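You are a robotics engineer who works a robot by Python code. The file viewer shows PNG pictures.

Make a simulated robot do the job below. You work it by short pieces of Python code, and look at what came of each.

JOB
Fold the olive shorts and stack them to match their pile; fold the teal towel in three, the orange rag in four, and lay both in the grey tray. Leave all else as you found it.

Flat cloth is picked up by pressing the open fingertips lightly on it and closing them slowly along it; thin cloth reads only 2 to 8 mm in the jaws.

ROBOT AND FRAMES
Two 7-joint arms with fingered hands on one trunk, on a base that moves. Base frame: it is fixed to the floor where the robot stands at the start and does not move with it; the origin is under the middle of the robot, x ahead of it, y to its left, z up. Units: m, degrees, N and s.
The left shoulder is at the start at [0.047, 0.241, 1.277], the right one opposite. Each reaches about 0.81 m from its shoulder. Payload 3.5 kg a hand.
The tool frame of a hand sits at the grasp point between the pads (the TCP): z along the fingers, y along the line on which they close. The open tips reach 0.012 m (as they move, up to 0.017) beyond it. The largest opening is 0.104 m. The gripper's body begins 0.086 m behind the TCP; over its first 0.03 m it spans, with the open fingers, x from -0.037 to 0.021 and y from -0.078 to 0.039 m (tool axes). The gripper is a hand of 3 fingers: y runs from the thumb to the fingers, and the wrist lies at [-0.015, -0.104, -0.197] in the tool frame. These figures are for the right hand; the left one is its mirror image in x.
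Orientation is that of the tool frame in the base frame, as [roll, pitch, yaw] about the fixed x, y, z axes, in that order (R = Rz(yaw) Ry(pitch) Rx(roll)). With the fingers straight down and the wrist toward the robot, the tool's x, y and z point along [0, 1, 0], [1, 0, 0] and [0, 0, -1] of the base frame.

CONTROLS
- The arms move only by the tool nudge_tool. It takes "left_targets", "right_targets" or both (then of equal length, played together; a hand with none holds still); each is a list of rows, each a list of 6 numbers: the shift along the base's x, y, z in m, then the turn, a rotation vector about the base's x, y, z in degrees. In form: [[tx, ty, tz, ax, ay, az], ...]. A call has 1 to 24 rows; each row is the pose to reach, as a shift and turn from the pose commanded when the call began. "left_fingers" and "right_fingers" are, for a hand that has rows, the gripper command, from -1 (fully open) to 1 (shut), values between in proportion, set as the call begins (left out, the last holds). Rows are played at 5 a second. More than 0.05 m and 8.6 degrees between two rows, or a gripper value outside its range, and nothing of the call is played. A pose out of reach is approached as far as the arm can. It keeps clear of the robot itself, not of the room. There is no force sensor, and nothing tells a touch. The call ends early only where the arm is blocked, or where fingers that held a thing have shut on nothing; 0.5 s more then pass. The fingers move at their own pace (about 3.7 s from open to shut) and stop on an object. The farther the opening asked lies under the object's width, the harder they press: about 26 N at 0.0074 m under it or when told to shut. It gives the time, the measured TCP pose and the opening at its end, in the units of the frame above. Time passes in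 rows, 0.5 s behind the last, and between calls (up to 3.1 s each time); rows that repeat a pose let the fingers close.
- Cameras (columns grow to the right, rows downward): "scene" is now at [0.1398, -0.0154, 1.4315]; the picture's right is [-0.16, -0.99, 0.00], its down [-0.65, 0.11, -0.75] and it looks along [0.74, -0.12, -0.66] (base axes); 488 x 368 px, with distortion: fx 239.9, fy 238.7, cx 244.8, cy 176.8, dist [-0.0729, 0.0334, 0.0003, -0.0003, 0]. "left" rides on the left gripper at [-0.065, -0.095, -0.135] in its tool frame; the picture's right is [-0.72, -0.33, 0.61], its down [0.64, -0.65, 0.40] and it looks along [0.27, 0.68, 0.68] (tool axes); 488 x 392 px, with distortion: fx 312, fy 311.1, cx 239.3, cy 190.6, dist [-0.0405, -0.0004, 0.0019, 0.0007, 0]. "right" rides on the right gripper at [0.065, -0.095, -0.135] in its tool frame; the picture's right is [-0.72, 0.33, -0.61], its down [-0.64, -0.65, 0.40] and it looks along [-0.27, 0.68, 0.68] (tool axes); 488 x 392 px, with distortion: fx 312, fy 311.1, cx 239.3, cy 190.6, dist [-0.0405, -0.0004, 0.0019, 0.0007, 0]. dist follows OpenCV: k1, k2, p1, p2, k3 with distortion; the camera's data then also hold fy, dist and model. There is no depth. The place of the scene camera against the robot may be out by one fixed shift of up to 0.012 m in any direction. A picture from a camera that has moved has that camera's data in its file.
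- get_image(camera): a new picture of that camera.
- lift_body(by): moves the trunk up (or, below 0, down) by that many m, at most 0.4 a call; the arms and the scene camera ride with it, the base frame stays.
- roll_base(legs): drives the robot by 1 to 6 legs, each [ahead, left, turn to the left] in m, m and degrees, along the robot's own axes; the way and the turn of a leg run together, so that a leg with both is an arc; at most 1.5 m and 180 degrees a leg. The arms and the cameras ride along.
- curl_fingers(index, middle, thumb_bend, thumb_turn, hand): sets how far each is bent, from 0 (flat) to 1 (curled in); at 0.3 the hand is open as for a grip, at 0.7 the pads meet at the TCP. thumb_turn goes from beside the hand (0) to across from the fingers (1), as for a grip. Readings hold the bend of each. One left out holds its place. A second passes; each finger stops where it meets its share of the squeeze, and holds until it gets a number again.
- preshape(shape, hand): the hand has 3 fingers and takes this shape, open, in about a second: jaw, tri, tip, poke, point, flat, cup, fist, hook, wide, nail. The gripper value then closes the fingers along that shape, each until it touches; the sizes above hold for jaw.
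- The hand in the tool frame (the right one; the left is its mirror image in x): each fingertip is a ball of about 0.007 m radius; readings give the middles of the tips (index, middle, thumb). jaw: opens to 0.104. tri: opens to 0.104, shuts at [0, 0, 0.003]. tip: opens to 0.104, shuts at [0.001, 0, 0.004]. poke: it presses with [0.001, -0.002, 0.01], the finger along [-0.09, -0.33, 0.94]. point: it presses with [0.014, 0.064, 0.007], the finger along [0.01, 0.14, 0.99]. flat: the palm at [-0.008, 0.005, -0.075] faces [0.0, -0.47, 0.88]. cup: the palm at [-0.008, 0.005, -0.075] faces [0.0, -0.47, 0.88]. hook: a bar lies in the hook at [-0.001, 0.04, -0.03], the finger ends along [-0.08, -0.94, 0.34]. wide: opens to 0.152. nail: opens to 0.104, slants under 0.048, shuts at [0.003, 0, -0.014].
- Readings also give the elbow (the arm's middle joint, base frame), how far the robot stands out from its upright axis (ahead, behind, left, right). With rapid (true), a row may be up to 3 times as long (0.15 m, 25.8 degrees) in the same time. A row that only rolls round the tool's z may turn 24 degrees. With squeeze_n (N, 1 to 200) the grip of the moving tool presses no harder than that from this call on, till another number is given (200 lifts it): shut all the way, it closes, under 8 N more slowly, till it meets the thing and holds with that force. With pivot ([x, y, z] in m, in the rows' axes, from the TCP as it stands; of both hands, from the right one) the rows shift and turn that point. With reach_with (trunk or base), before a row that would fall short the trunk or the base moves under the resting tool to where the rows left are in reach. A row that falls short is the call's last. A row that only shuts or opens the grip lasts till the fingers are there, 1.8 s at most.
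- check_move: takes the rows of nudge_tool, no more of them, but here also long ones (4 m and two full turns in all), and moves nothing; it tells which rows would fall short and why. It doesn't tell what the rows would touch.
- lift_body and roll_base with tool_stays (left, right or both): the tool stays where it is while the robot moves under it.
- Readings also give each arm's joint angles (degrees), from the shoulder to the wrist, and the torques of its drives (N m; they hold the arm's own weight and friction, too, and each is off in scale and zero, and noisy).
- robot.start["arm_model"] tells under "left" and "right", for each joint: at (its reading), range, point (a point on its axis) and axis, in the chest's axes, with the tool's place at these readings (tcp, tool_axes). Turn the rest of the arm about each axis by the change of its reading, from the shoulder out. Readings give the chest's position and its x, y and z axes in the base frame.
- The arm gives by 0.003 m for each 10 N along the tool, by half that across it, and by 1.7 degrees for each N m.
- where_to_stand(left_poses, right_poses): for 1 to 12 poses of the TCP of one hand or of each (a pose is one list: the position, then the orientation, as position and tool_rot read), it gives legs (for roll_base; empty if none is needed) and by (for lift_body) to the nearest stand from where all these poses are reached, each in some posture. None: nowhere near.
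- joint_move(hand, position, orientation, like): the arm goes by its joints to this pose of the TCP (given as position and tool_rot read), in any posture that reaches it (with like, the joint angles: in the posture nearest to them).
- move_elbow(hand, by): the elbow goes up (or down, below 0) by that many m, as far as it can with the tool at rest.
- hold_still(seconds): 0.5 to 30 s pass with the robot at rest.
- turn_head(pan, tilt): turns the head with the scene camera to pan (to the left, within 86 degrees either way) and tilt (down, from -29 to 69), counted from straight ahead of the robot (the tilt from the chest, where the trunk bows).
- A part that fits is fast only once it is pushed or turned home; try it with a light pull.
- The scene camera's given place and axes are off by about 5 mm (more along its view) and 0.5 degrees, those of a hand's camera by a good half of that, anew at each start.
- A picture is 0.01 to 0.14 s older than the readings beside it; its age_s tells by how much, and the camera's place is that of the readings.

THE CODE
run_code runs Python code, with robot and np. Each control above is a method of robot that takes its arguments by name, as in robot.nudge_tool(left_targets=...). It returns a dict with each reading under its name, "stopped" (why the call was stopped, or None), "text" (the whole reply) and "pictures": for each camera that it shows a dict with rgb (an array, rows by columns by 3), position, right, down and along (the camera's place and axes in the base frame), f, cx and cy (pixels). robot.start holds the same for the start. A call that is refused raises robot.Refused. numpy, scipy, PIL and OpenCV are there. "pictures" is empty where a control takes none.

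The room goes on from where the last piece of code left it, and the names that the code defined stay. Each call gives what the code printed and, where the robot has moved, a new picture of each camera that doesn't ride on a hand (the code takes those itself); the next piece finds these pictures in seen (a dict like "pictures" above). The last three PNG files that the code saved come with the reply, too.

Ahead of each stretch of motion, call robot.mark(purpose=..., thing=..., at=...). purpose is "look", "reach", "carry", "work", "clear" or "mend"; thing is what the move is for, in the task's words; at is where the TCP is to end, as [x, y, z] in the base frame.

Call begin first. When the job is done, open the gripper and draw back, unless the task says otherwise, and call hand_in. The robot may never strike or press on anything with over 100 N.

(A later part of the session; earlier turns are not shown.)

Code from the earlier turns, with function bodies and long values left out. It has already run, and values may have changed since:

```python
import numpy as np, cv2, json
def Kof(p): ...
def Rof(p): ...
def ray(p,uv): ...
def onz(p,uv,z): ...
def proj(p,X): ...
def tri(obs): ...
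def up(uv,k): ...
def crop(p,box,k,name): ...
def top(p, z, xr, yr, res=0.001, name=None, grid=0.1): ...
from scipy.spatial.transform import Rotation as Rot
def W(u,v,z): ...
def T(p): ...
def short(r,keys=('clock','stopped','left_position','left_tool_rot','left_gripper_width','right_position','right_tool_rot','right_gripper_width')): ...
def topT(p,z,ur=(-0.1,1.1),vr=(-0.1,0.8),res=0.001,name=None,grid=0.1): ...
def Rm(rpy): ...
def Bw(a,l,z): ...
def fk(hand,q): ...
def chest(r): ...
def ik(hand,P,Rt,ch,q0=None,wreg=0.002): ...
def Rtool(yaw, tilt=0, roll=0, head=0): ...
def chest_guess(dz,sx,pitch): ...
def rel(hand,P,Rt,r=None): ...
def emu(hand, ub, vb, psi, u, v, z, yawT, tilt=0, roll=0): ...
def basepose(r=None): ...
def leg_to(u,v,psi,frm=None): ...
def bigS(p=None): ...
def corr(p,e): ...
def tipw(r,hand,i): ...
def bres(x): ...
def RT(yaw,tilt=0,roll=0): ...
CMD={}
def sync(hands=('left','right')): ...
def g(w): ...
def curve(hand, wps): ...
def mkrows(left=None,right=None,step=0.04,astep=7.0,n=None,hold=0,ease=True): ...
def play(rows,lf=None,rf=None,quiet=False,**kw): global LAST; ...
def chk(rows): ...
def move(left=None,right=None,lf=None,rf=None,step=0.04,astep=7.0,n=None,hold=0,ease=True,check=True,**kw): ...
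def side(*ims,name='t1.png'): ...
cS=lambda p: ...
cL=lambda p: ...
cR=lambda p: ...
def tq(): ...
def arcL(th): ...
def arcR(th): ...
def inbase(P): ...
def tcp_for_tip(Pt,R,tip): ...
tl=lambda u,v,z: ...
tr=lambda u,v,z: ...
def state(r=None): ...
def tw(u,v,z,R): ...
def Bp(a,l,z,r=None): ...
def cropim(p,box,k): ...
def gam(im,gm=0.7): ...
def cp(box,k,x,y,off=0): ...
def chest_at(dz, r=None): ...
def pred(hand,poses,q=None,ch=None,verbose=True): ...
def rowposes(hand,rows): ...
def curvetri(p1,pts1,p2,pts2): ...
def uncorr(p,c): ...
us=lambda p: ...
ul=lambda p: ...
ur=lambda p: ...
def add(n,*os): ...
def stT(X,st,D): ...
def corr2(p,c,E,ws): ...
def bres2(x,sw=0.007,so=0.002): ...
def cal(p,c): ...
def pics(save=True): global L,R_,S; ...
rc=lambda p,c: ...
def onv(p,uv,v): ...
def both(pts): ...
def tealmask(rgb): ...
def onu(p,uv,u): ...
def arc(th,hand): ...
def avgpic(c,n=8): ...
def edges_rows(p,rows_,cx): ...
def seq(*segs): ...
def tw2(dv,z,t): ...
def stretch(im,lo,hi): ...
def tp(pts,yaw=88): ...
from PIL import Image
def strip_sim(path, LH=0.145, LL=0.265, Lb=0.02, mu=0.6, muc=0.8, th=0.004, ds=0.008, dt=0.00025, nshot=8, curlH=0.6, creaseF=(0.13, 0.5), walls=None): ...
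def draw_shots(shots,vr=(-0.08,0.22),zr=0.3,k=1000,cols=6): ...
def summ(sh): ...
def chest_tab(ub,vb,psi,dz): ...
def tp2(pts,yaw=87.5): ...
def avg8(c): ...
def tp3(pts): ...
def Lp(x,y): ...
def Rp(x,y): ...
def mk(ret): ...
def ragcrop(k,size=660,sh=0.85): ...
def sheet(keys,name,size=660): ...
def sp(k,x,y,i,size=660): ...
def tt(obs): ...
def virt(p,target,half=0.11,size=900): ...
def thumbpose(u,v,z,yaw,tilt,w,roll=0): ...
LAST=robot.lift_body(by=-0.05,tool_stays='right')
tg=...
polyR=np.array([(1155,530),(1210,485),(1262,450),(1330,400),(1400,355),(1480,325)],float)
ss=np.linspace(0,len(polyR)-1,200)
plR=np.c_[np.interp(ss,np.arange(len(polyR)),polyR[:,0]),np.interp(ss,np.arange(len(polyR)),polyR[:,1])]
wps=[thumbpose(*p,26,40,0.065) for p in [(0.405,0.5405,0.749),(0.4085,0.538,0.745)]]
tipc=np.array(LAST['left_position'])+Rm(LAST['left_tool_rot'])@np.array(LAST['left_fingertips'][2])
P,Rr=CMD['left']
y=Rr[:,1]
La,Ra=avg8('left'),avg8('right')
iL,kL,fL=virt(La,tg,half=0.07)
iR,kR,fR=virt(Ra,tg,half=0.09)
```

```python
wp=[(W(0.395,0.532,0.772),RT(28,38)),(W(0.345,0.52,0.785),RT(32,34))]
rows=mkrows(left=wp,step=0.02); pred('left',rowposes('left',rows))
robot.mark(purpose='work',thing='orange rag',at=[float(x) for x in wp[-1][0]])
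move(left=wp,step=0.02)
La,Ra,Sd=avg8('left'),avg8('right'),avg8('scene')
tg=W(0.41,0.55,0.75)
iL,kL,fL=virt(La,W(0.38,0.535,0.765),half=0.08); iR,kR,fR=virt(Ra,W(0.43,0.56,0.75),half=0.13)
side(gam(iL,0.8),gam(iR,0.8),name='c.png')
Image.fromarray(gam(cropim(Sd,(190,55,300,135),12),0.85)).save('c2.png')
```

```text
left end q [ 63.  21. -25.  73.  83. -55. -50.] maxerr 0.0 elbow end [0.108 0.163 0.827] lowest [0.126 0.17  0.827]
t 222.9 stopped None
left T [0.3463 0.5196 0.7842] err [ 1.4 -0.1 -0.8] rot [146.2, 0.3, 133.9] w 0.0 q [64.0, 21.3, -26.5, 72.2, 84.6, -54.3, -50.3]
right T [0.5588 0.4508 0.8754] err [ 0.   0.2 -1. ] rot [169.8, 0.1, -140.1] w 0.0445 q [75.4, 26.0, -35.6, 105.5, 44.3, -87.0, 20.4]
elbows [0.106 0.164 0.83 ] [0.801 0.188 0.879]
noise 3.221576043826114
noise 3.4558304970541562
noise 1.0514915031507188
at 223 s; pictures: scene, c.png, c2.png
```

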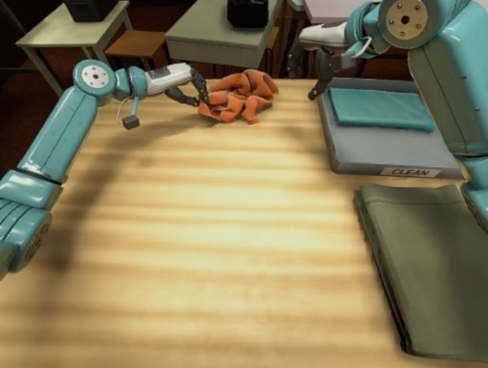

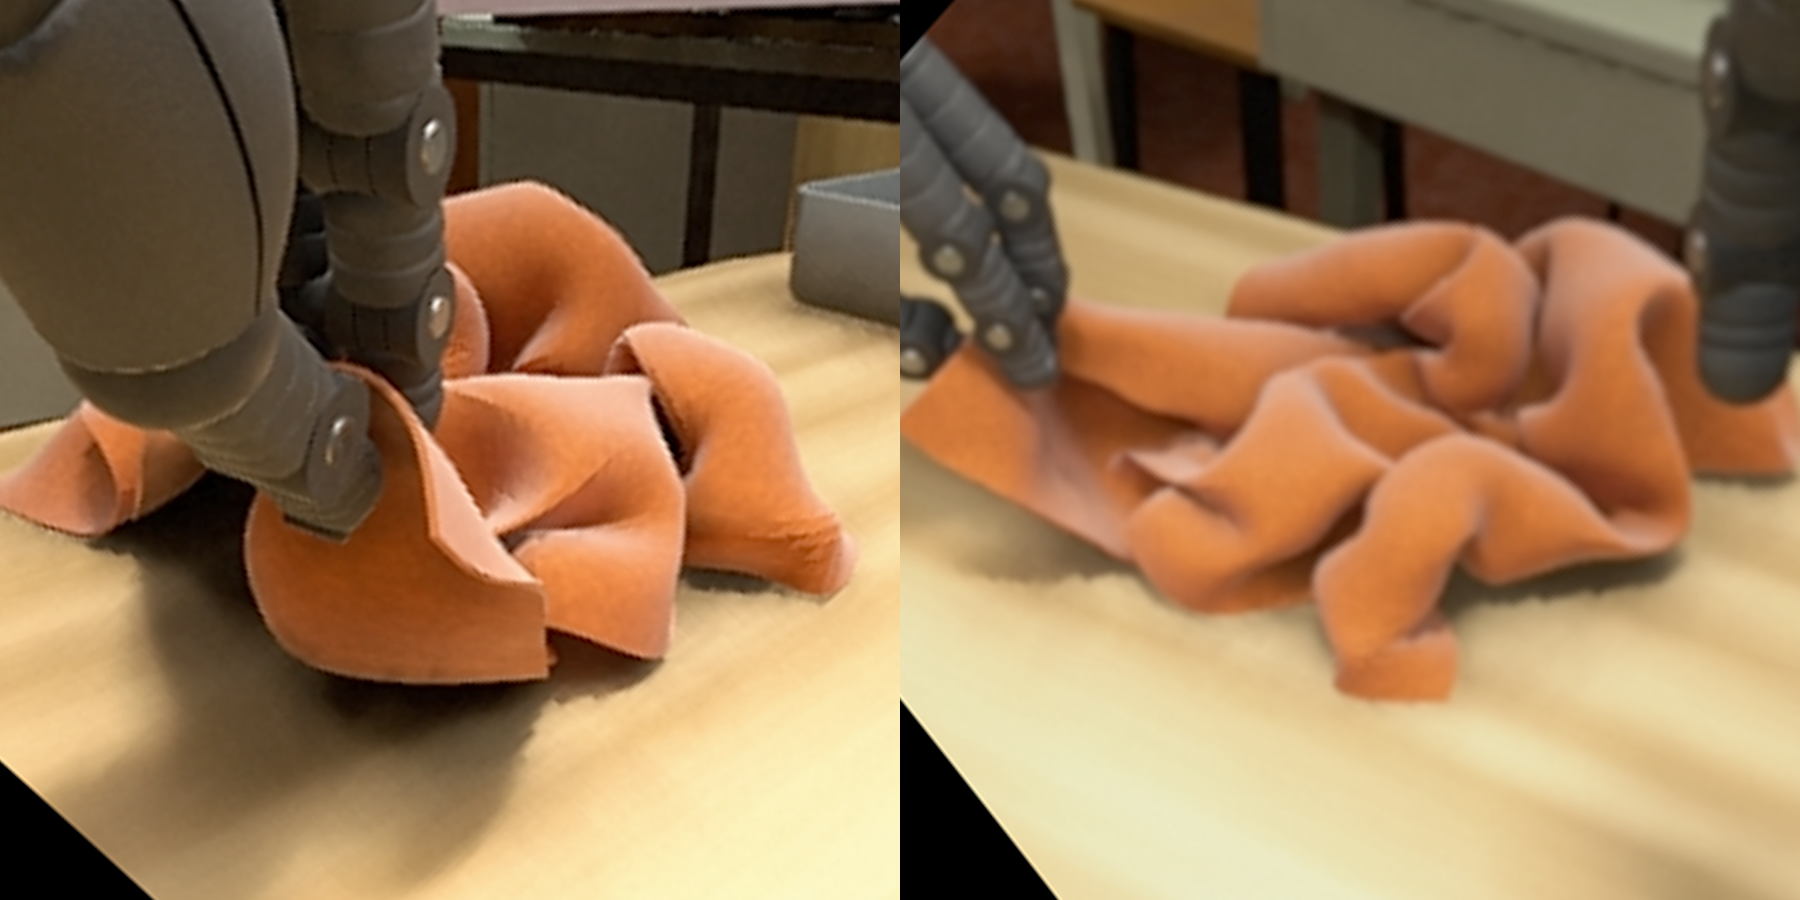

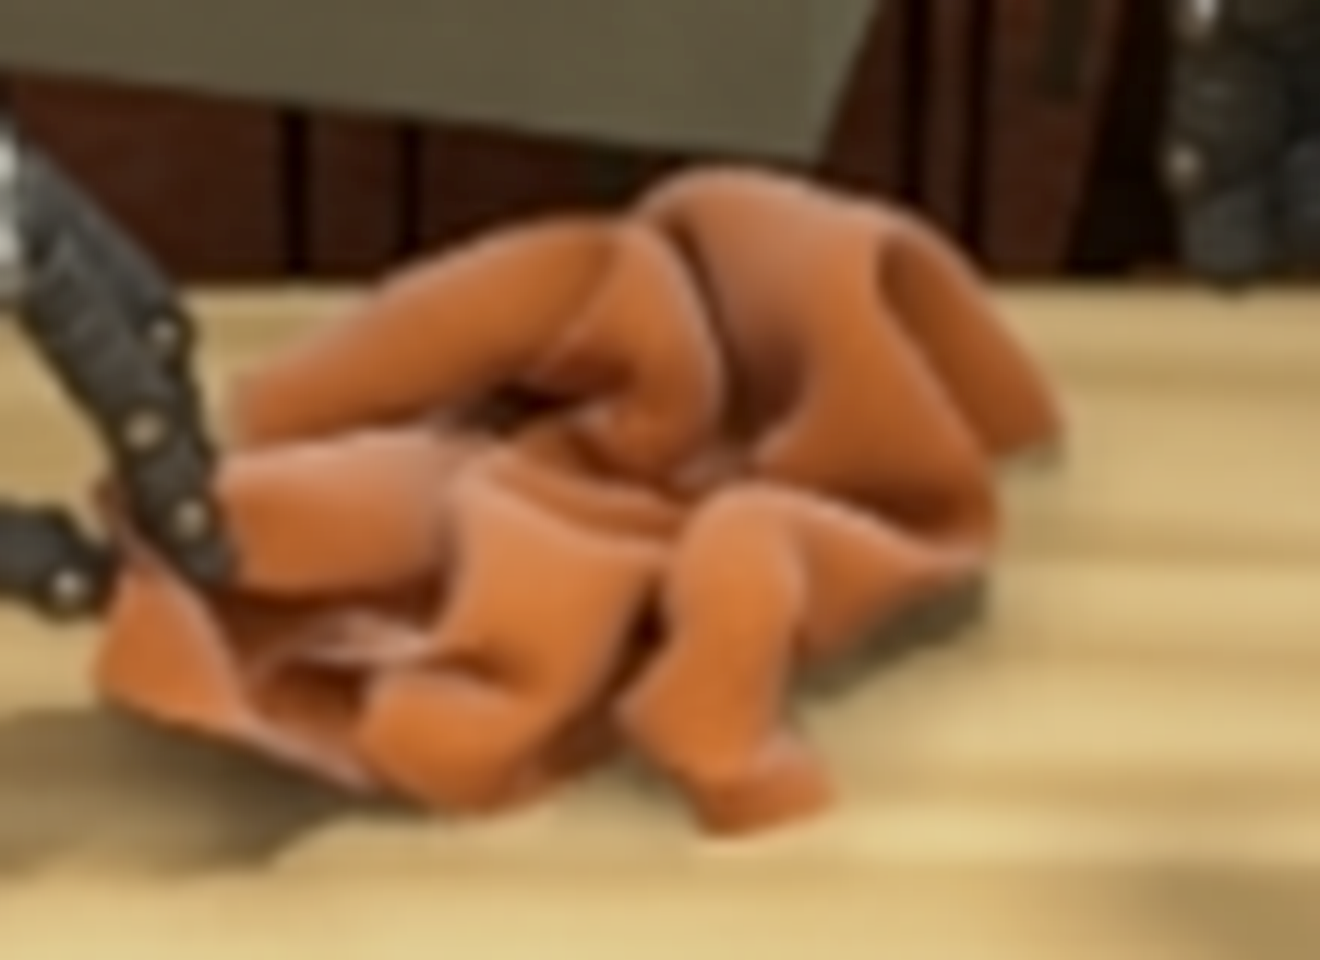

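```python
bs=(190,55,300,135)
for nm,b,c in [('Btip',(1452,700),(838,802)),('Bl',(1335,690),(705,832)),('Bin',(1455,625),(800,730)),('Bleft',(1313,580),(617,712)),('Rtop',(1460,437),(755,483))]:
    print(nm,tt([(Ra,kR(*b,900)),(Sd,cp(bs,12,*c))]),T(onz(Ra,kR(*b,900),0.721)).round(4),T(onz(Sd,cp(bs,12,*c),0.724)).round(4))
print('La', tt([(La,kL(828,598)),(Ra,kR(1335,690,900))]), tt([(La,kL(857,545)),(Ra,kR(1452,700,900))]))
print('A',tt([(La,kL(432,535)),(Ra,kR(898,430,900))]))
for yaw,tilt in [(120,25),(130,25)]:
    wp=[thumbpose(0.495,0.515,0.765,yaw,tilt,0.045),thumbpose(0.476,0.535,0.728,yaw,tilt,0.045)]
    rows=mkrows(right=wp); chk(rows); pred('right',rowposes('right',rows))
```

```text
Btip (array([0.4852, 0.5113, 0.7244]), [0.0009, 0.0009]) [0.4849 0.513  0.721 ] [0.4847 0.5128 0.724 ]
Bl (array([0.4569, 0.4994, 0.7261]), [0.0013, 0.0013]) [0.456  0.5016 0.721 ] [0.4562 0.5032 0.724 ]
Bin (array([0.477 , 0.5319, 0.7274]), [0.0001, 0.0001]) [0.4751 0.5371 0.721 ] [0.4772 0.5361 0.724 ]
Bleft (array([0.4384, 0.5215, 0.7388]), [0.002, 0.002]) [0.4316 0.5338 0.721 ] [0.437  0.5418 0.724 ]
Rtop (array([0.4664, 0.5525, 0.7757]), [0.0006, 0.0006]) [0.4436 0.612  0.721 ] [0.4686 0.6248 0.724 ]
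La (array([0.4561, 0.502 , 0.7218]), [0.0008, 0.0008]) (array([0.4848, 0.5136, 0.7209]), [0.0005, 0.0005])
A (array([0.3366, 0.4853, 0.7787]), [0.0014, 0.0014])
6 rows: every row is in reach
right fingertips at the last pose, as now bent (base frame): [[0.976, -0.216, 0.751], [0.988, -0.204, 0.751], [1.016, -0.252, 0.727]]
right end q [ 67.  10. -43.  72.  28. -43.  10.] maxerr 0.0 elbow end [0.717 0.182 0.83 ] lowest [0.727 0.181 0.83 ]
6 rows: every row is in reach
right fingertips at the last pose, as now bent (base frame): [[0.97, -0.223, 0.751], [0.98, -0.209, 0.751], [1.016, -0.252, 0.727]]
right end q [ 70.  11. -43.  68.  48. -41. -10.] maxerr 0.0 elbow end [0.723 0.189 0.84 ] lowest [0.75  0.182 0.839]
at 223 s; pictures: scene
```

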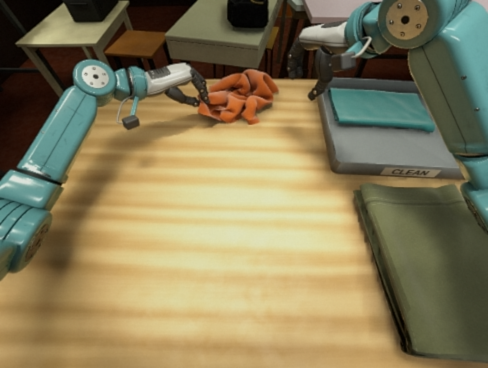

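```python
robot.mark(purpose='reach',thing='orange rag',at=[float(x) for x in thumbpose(0.474,0.5175,0.728,130,30,0.055)[0]])
keepL=CMD['left']
LAST=robot.lift_body(by=0.06,tool_stays='both'); print(LAST['stopped']); sync(); state()
wp=[thumbpose(0.505,0.485,0.785,126,24,0.055),thumbpose(0.478,0.514,0.745,130,30,0.055)]
rows=mkrows(right=wp+[thumbpose(0.474,0.5175,0.728,130,30,0.055)]); t=chk(rows); o=pred('right',rowposes('right',rows))
if 'fall short' not in t and min(x[2][2] for x in o)>0.865:
    move(right=wp,rf=g(0.055),step=0.03)
    La,Ra=avg8('left'),avg8('right')
    iL,kL,fL=virt(La,W(0.46,0.52,0.745),half=0.08); iR,kR,fR=virt(Ra,W(0.46,0.52,0.745),half=0.07)
    side(gam(iL,0.8),gam(iR,0.8),name='c.png')
```

```text
None
t 224.5 stopped None
left T [0.346  0.52   0.7838] err [0. 0. 0.] rot [146.4, 0.0, 134.3] w 0.0 q [61.6, 15.5, -25.8, 54.2, 89.8, -52.5, -67.4]
right T [0.5588 0.4507 0.8745] err [0. 0. 0.] rot [169.8, 0.1, -140.1] w 0.0445 q [66.4, 26.0, -38.8, 99.0, 41.1, -76.5, 16.9]
elbows [0.134 0.151 0.892] [0.8   0.151 0.918]
6 rows: every row is in reach
right fingertips at the last pose, as now bent (base frame): [[0.97, -0.24, 0.76], [0.98, -0.226, 0.761], [1.015, -0.267, 0.731]]
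right end q [ 63.  10. -47.  57.  59. -25. -23.] maxerr 0.0 elbow end [0.714 0.157 0.888] lowest [0.739 0.151 0.887]
t 227.3 stopped None
left T [0.3462 0.5199 0.7839] err [ 0.2 -0.1  0.1] rot [146.4, -0.1, 134.4] w 0.0 q [61.6, 15.5, -25.8, 54.2, 89.8, -52.4, -67.4]
right T [0.4602 0.5367 0.7662] err [1.5 0.1 1. ] rot [150.0, 0.0, -127.7] w 0.0536 q [62.9, 11.9, -46.2, 62.1, 55.8, -27.9, -17.8]
elbows [0.134 0.151 0.892] [0.726 0.155 0.889]
noise 4.628107438130983
noise 1.7473891171234626
at 227 s; pictures: scene, c.png
```

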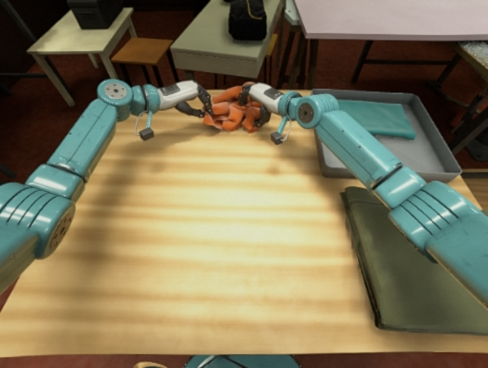

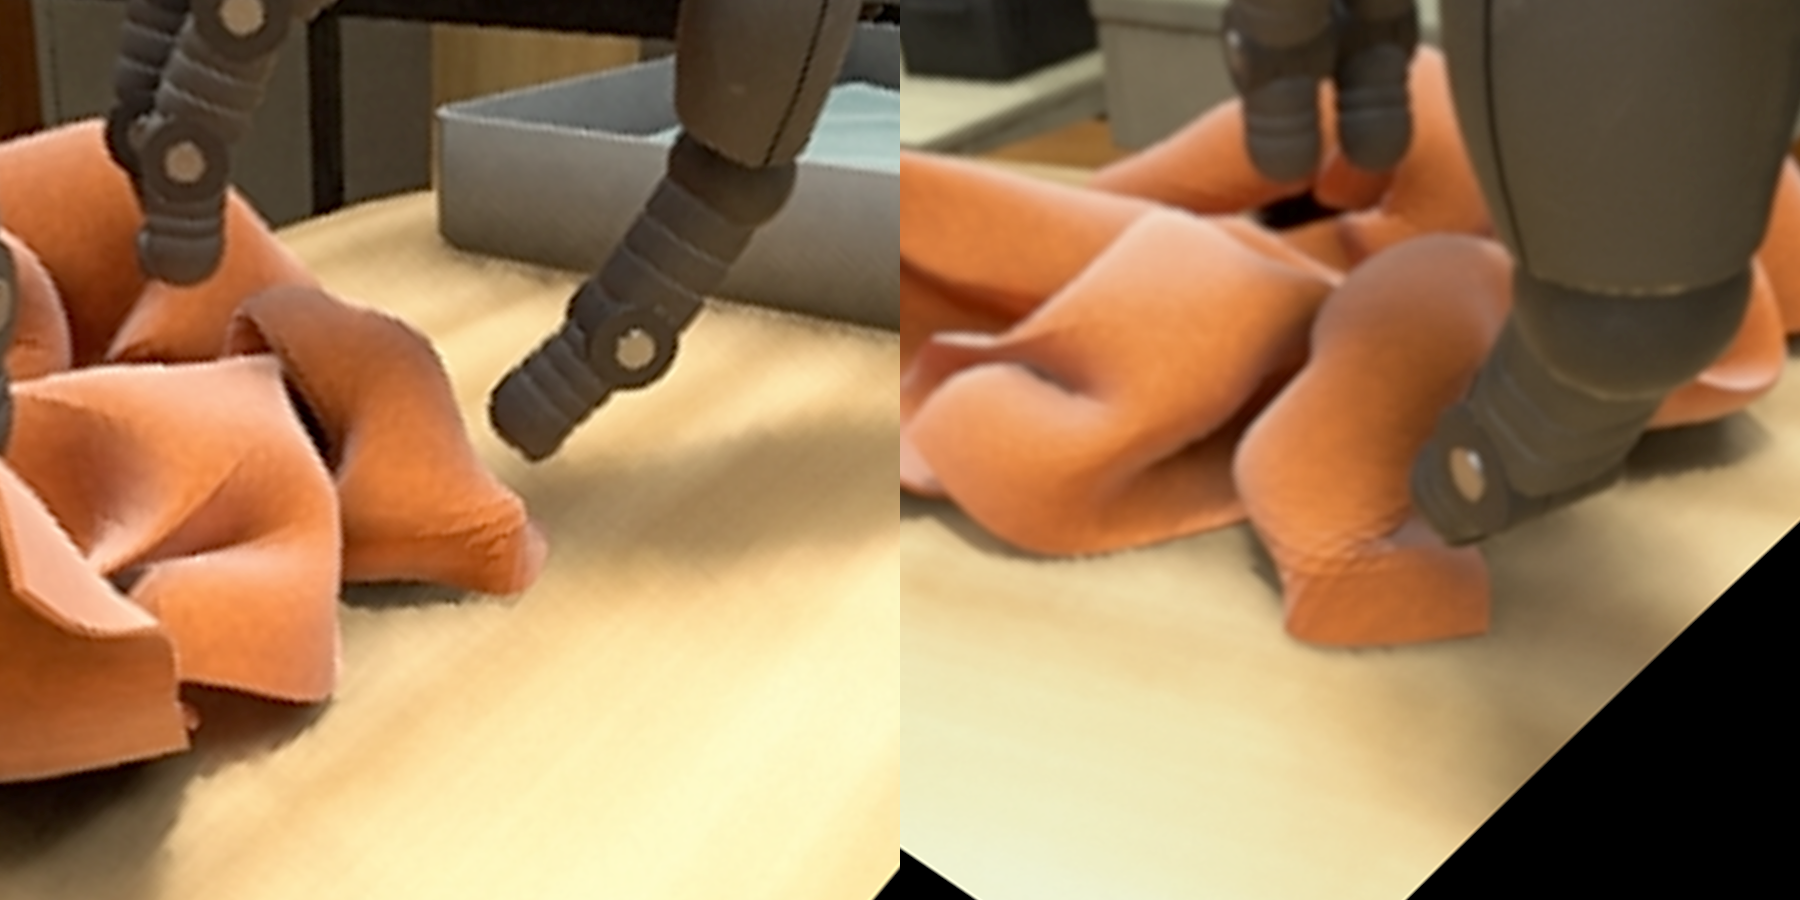

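```python
print('tip',tt([(La,kL(548,548)),(Ra,kR(1490,631,900))]))
print('bl',tt([(La,kL(510,594)),(Ra,kR(1292,638,900))]))
print('side',tt([(La,kL(528,517)),(Ra,kR(1485,558,900))]))
print('top',tt([(La,kL(520,497)),(Ra,kR(1400,540,900))]))
print([T(onz(Ra,kR(*p,900),0.724)).round(4) for p in [(1490,631),(1390,645),(1292,638),(1485,558)]])
tipc=np.array(LAST['right_position'])+Rm(LAST['right_tool_rot'])@np.array(LAST['right_fingertips'][2]); print('thumb',T(tipc).round(4),fL(tipc),fR(tipc))
print('thumb end',tt([(La,kL(535,462)),(Ra,kR(1455,546,900))]))
```

```text
tip (array([0.485 , 0.5145, 0.7185]), [0.0011, 0.0011])
bl (array([0.4564, 0.5038, 0.7211]), [0.0015, 0.0015])
side (array([0.4822, 0.5185, 0.727 ]), [0.003, 0.003])
top (array([0.4706, 0.5121, 0.7347]), [0.0008, 0.0008])
[array([0.4859, 0.5097, 0.724 ]), array([0.4726, 0.5018, 0.724 ]), array([0.4582, 0.4985, 0.724 ]), array([0.4811, 0.5275, 0.724 ])]
thumb [0.4799 0.5139 0.7449] (np.float64(536.7841399572943), np.float64(424.3774995289091)) (np.float64(565.2281665760186), np.float64(493.7196173002213))
thumb end (array([0.4791, 0.5132, 0.7369]), [0.0009, 0.0009])
at 227 s; pictures: none, as the robot has not moved
```

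```python
wp=[thumbpose(0.4745,0.515,0.737,130,30,0.0536),thumbpose(0.4715,0.520,0.7275,130,30,0.0536)]
robot.mark(purpose='work',thing='orange rag',at=[float(x) for x in wp[-1][0]])
move(right=wp,n=3,hold=1); tq()
La,Ra=avg8('left'),avg8('right')
iL,kL,fL=virt(La,W(0.46,0.52,0.745),half=0.08); iR,kR,fR=virt(Ra,W(0.46,0.52,0.745),half=0.07)
side(gam(iL,0.8),gam(iR,0.8),name='c2.png')
wl=[(W(0.245,0.505,0.775),RT(34,34))]
rows=mkrows(left=wl,step=0.02); o=pred('left',rowposes('left',rows))
robot.mark(purpose='work',thing='orange rag',at=[float(x) for x in wl[-1][0]])
move(left=wl,step=0.02)
La,Ra,Sd=avg8('left'),avg8('right'),avg8('scene')
iL,kL,fL=virt(La,W(0.37,0.53,0.75),half=0.13); iR,kR,fR=virt(Ra,W(0.39,0.53,0.75),half=0.14)
side(gam(iL,0.8),gam(iR,0.8),name='c.png')
Image.fromarray(gam(cropim(Sd,(160,65,290,150),11),0.85)).save('c3.png')
```

```text
t 228.6 stopped None
left T [0.346  0.5197 0.784 ] err [ 0.1 -0.3  0.2] rot [146.4, -0.1, 134.4] w 0.0 q [61.6, 15.5, -25.8, 54.2, 89.8, -52.4, -67.4]
right T [0.4544 0.542  0.7495] err [ 1.8 -0.1  2.2] rot [150.0, -0.1, -127.6] w 0.0532 q [63.7, 9.6, -47.3, 56.0, 60.7, -24.7, -23.5]
elbows [0.134 0.151 0.892] [0.713 0.159 0.891]
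left [[-0.0062, 0.006, 0.0056], [0.01, 0.0038, 0.0044], [0.0001, -0.0085, 0.0041]] [0.68, 0.71, 0.7, 1.0] [15.1, 0.65, 3.11, 4.2, 0.53, 0.36, 0.01]
right [[0.0064, 0.0341, 0.0048], [-0.0106, 0.0353, 0.0039], [-0.0001, -0.0348, 0.0036]] [0.49, 0.49, 0.5, 1.0] [10.62, -0.91, 3.85, 3.88, 0.02, 0.27, 0.05]
noise 8.885460970367006
noise 7.381281302992537
left end q [ 58.  25. -20.  55.  97. -59. -74.] maxerr 0.0 elbow end [0.086 0.128 0.889] lowest [0.111 0.14  0.888]
t 230.5 stopped None
left T [0.2447 0.5048 0.7758] err [-0.2 -0.3  0.8] rot [145.8, 0.0, 136.0] w 0.0 q [57.7, 24.2, -18.5, 54.3, 95.9, -59.8, -74.2]
right T [0.4543 0.542  0.7498] err [ 1.7 -0.1  2.5] rot [150.0, 0.0, -127.7] w 0.0545 q [63.7, 9.6, -47.3, 56.0, 60.7, -24.7, -23.6]
elbows [0.088 0.128 0.888] [0.713 0.159 0.891]
noise 4.482259166561037
noise 2.5388897974381552
noise 1.0522449377208885
at 231 s; pictures: scene, c2.png, c.png, c3.png
```

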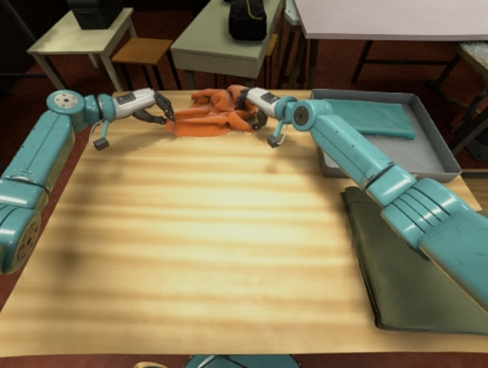

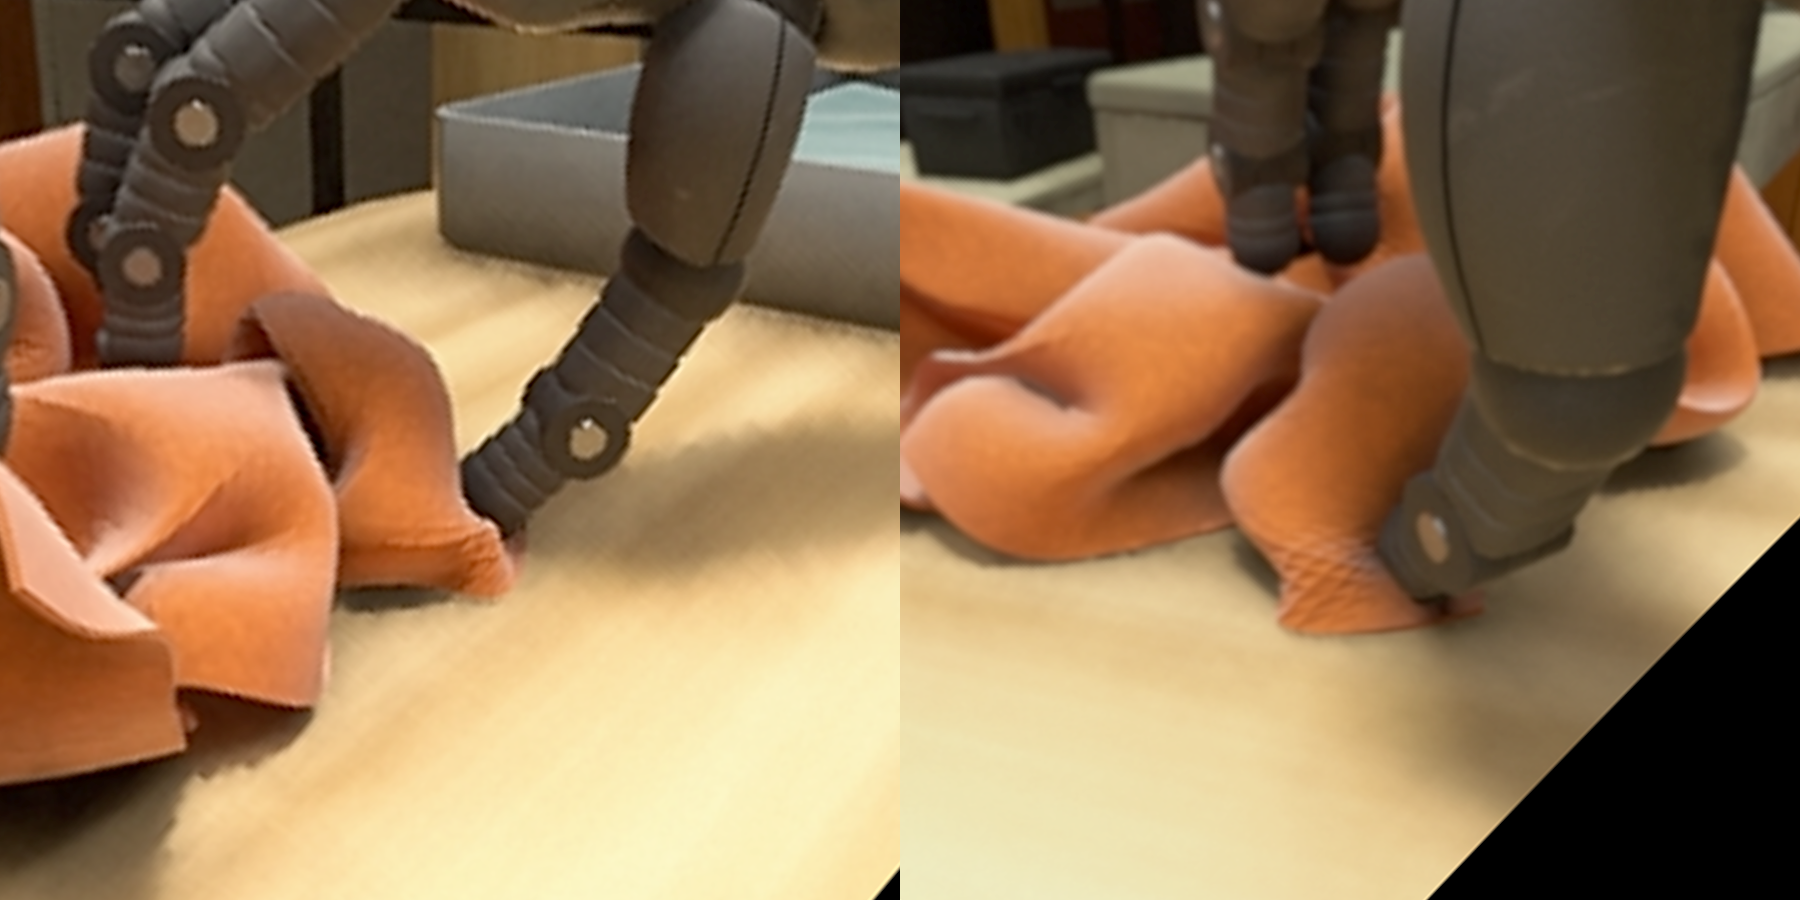

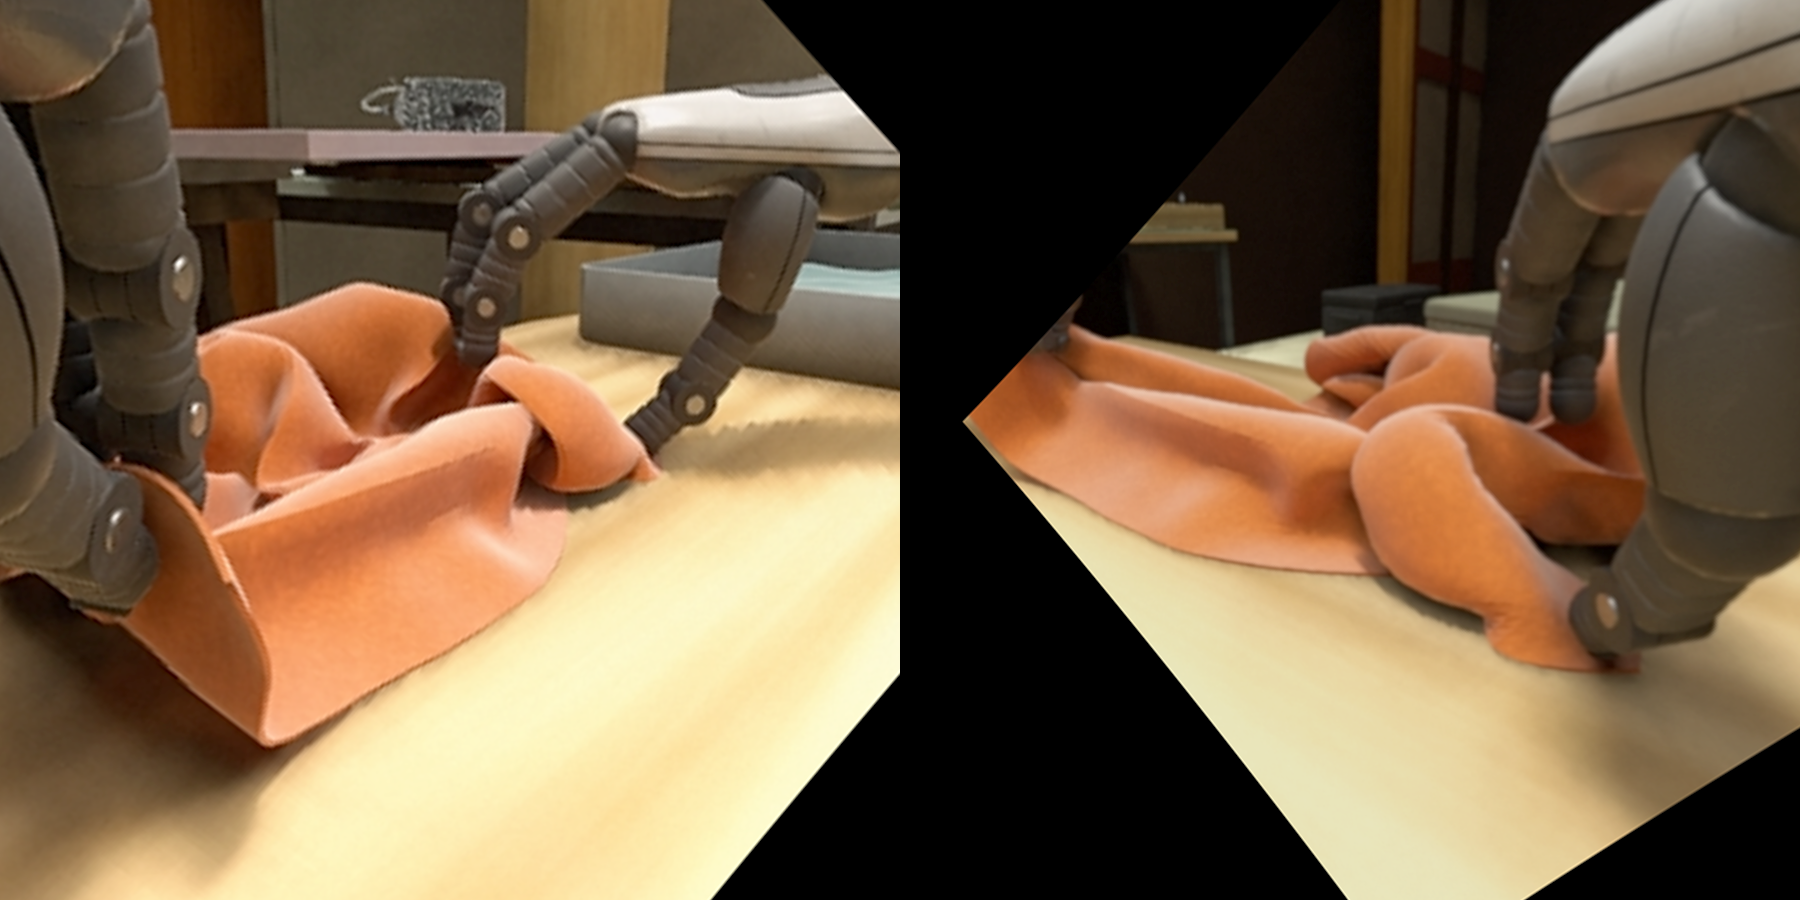

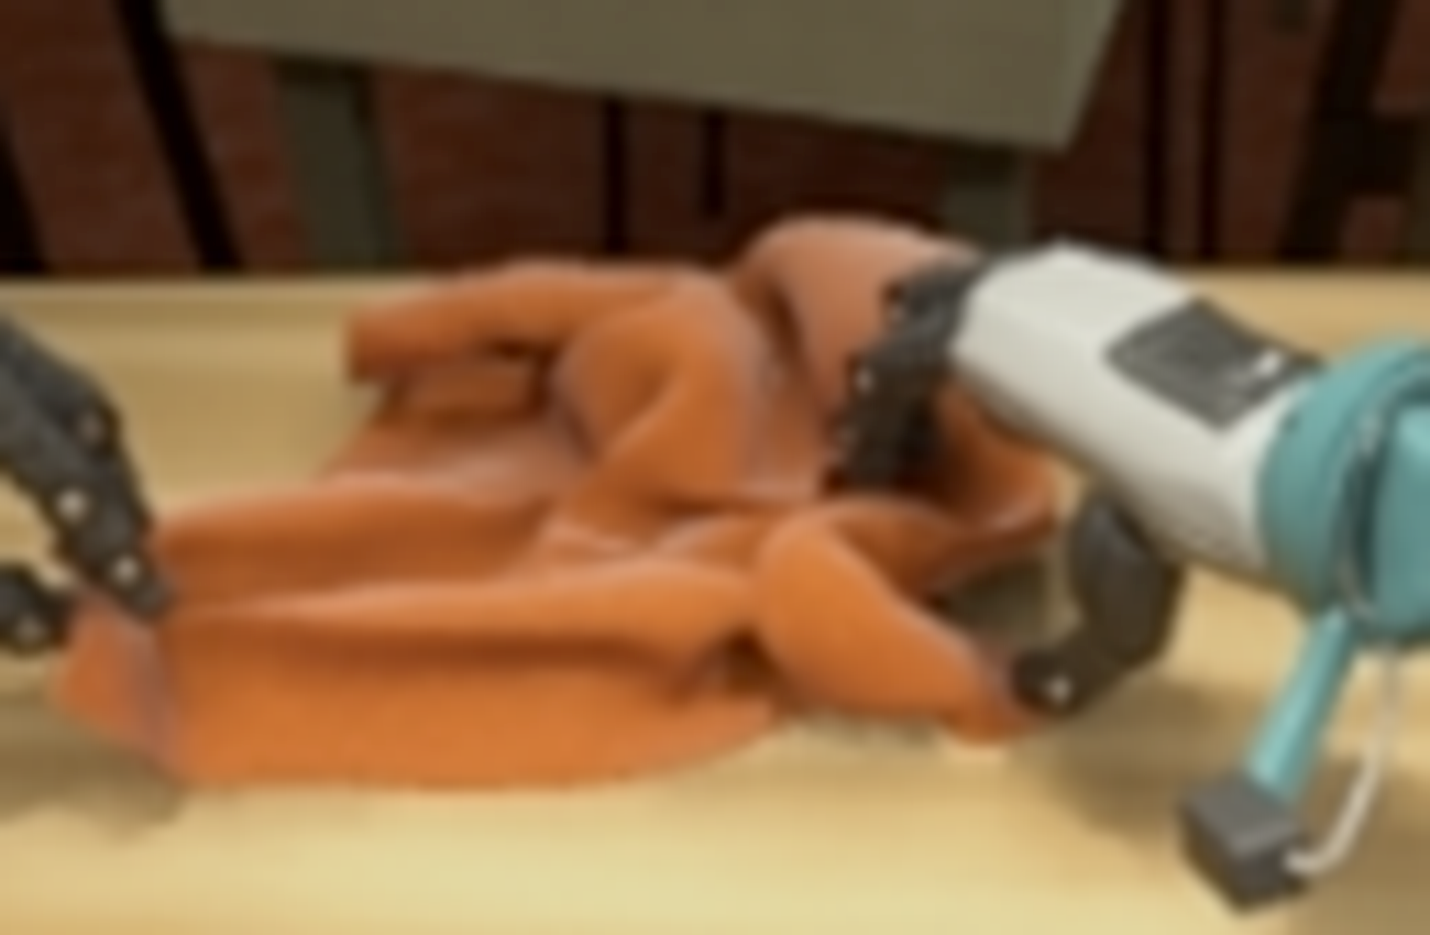

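```python
wl=[(W(0.195,0.50,0.77),RT(36,33))]
robot.mark(purpose='work',thing='orange rag',at=[float(x) for x in wl[-1][0]])
move(left=wl,step=0.015)
La,Ra,Sd=avg8('left'),avg8('right'),avg8('scene')
iL,kL,fL=virt(La,W(0.35,0.53,0.75),half=0.13); iR,kR,fR=virt(Ra,W(0.41,0.53,0.75),half=0.12)
side(gam(iL,0.8),gam(iR,0.8),name='c.png')
b3=(140,65,290,150); Image.fromarray(gam(cropim(Sd,b3,10),0.85)).save('c3.png')
```

```text
t 232.0 stopped None
left T [0.1946 0.4997 0.77  ] err [-0.3 -0.4  0. ] rot [146.8, -0.2, 138.0] w 0.0 q [57.0, 27.8, -15.8, 52.1, 97.3, -62.4, -76.7]
right T [0.4542 0.5424 0.75  ] err [1.5 0.2 2.7] rot [150.0, 0.0, -127.7] w 0.055 q [63.8, 9.6, -47.3, 56.0, 60.7, -24.7, -23.6]
elbows [0.07  0.121 0.892] [0.713 0.159 0.891]
noise 5.686600135118552
noise 5.57300943017107
noise 1.0496581803189333
at 232 s; pictures: scene, c.png, c3.png
```

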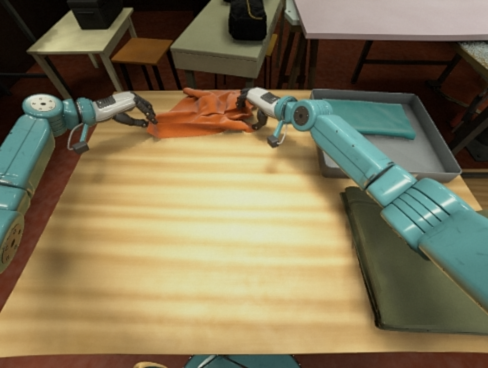

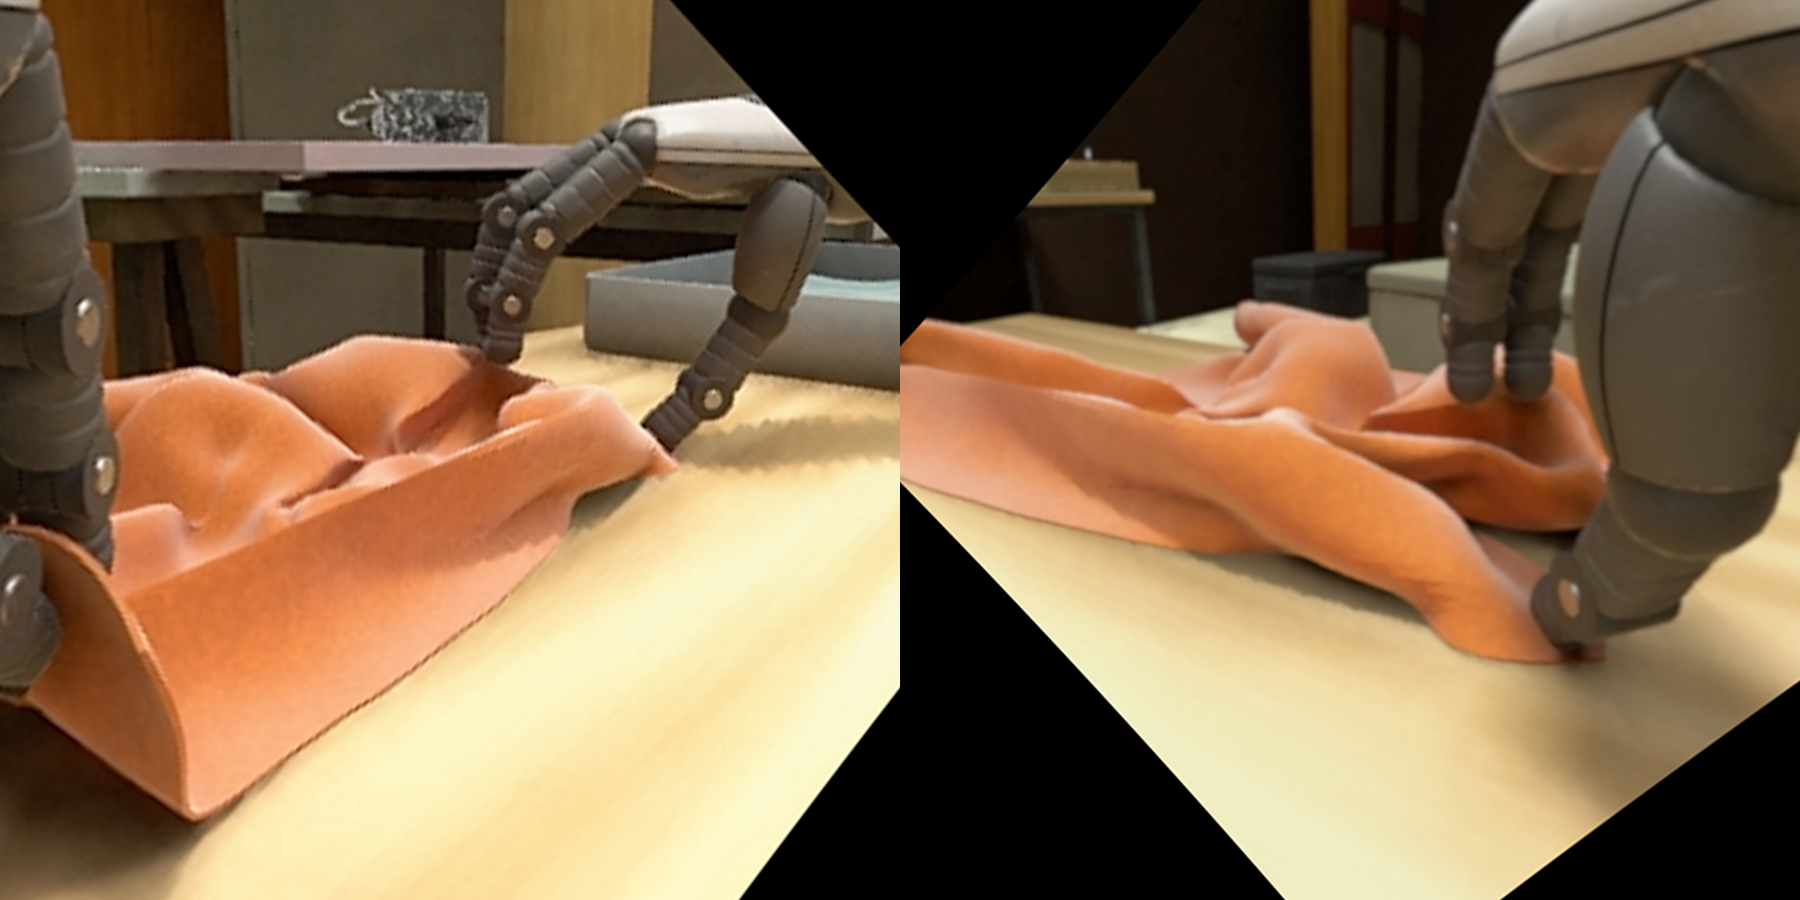

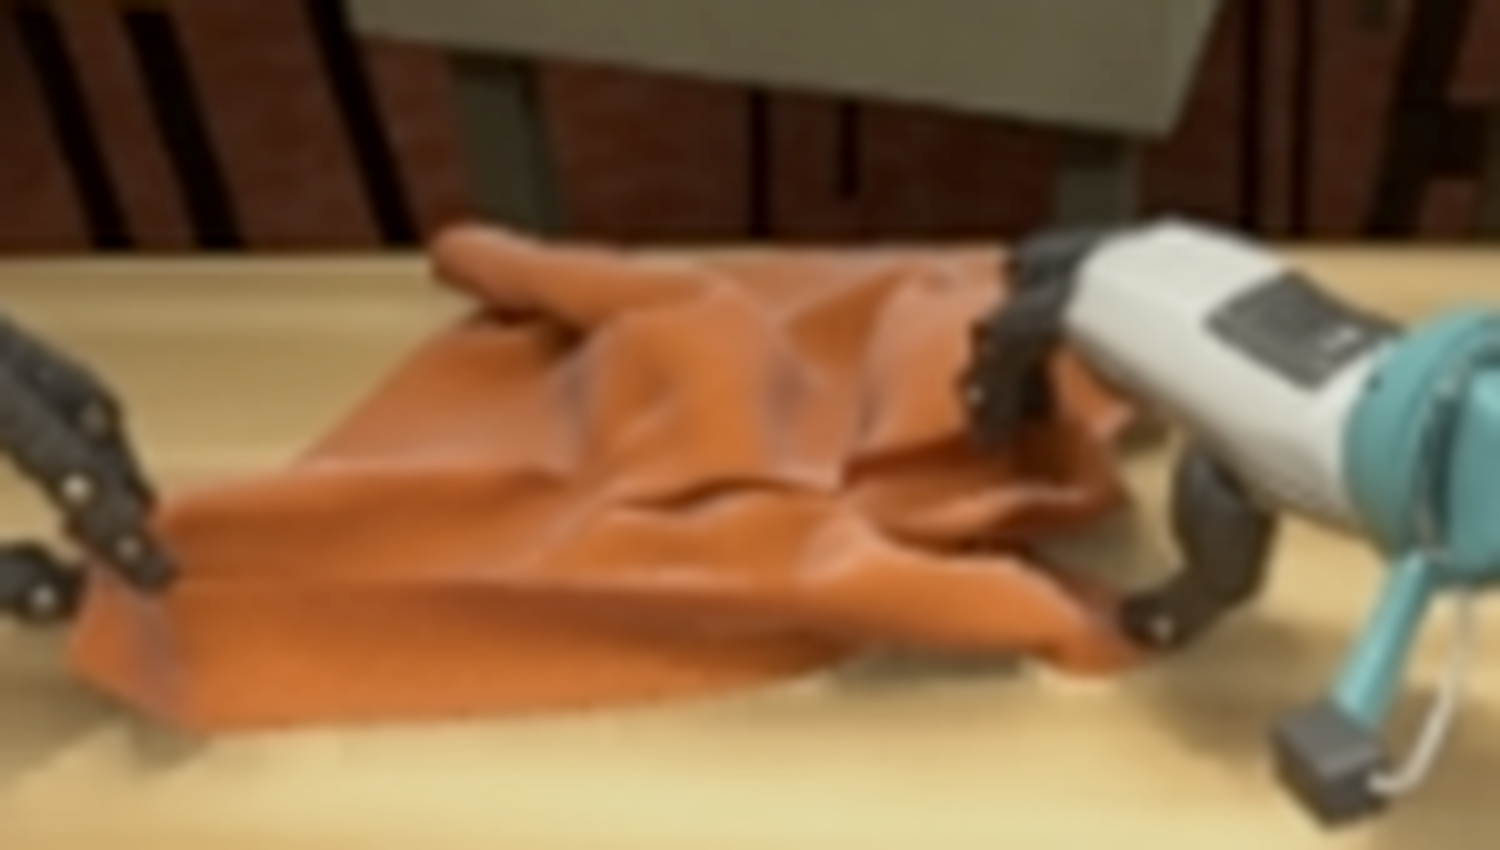

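```python
N=10; rowsR=[]; rowsL=[]
P0,R0_=CMD['right']; PL0,RL0=CMD['left']
for i in range(1,N+1):
    s=i/N; s=s*s*(3-2*s)*0.5+0.5*s
    w=max(0.032,0.0536-0.0056*i)
    P,Rr=thumbpose(0.4715+0.008*s,0.520-0.045*s,0.7275+0.0007*s,130+16*s,30-29*s,w)
    rowsR.append(list(map(float,np.r_[P-P0,Rot.from_matrix(Rr@R0_.T).as_rotvec(degrees=True)])))
    rowsL.append(list(map(float,np.r_[W(0.195+0.012*s,0.50-0.045*s,0.77-0.008*s)-PL0,0,0,0])))
rows=dict(left=rowsL+[rowsL[-1]],right=rowsR+[rowsR[-1]]); t=chk(rows)
o=pred('right',rowposes('right',rows)); pred('left',rowposes('left',rows))
if 'fall short' not in t and min(x[2][2] for x in o)>0.865:
    robot.mark(purpose='reach',thing='orange rag',at=[float(x) for x in P])
    play(rows,rf=g(0.032)); tq()
    La,Ra,Sd=avg8('left'),avg8('right'),avg8('scene')
    iL,kL,fL=virt(La,W(0.45,0.49,0.74),half=0.08); iR,kR,fR=virt(Ra,W(0.45,0.49,0.74),half=0.09)
    side(gam(iL,0.8),gam(iR,0.8),name='c.png')
    b3=(140,70,290,165); Image.fromarray(gam(cropim(Sd,b3,10),0.85)).save('c3.png')
```

```text
11 rows: every row is in reach
left fingertips at the last pose, as now bent (base frame): [[0.779, -0.387, 0.761], [0.766, -0.377, 0.76], [0.766, -0.392, 0.754]]
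right fingertips at the last pose, as now bent (base frame): [[0.977, -0.294, 0.729], [0.982, -0.278, 0.729], [1.043, -0.314, 0.728]]
right end q [ 77.   5. -57.  45.  67. -56. -30.] maxerr 0.0 elbow end [0.686 0.193 0.946] lowest [0.714 0.16  0.893]
left end q [ 45.  32. -15.  71.  97. -58. -68.] maxerr 0.0 elbow end [0.048 0.073 0.863] lowest [0.048 0.073 0.863]
t 234.9 stopped None
left T [0.2064 0.4543 0.7622] err [-0.5 -0.9  0.2] rot [146.8, -0.2, 138.0] w 0.0 q [44.9, 32.5, -15.5, 70.5, 97.8, -57.4, -69.3]
right T [0.4608 0.4886 0.7339] err [1.5 0.2 2.8] rot [178.8, 0.1, -112.0] w 0.0166 q [76.2, 5.1, -55.1, 45.9, 66.0, -56.0, -29.5]
elbows [0.047 0.073 0.866] [0.688 0.192 0.946]
left [[-0.006, 0.0057, 0.0054], [0.01, 0.0038, 0.0044], [0.0001, -0.0085, 0.0041]] [0.68, 0.71, 0.7, 1.0] [12.23, 4.96, 3.94, 3.53, 0.57, 0.25, 0.0]
right [[0.0058, 0.0124, 0.0042], [-0.0113, 0.0157, 0.0046], [-0.0006, -0.0151, 0.0022]] [0.65, 0.64, 0.64, 1.0] [10.46, -0.54, 3.41, 3.05, 0.15, -0.08, 0.05]
noise 6.467349374233976
noise 1.7424834740881432
noise 1.050048991501116
at 235 s; pictures: scene, c.png, c3.png
```

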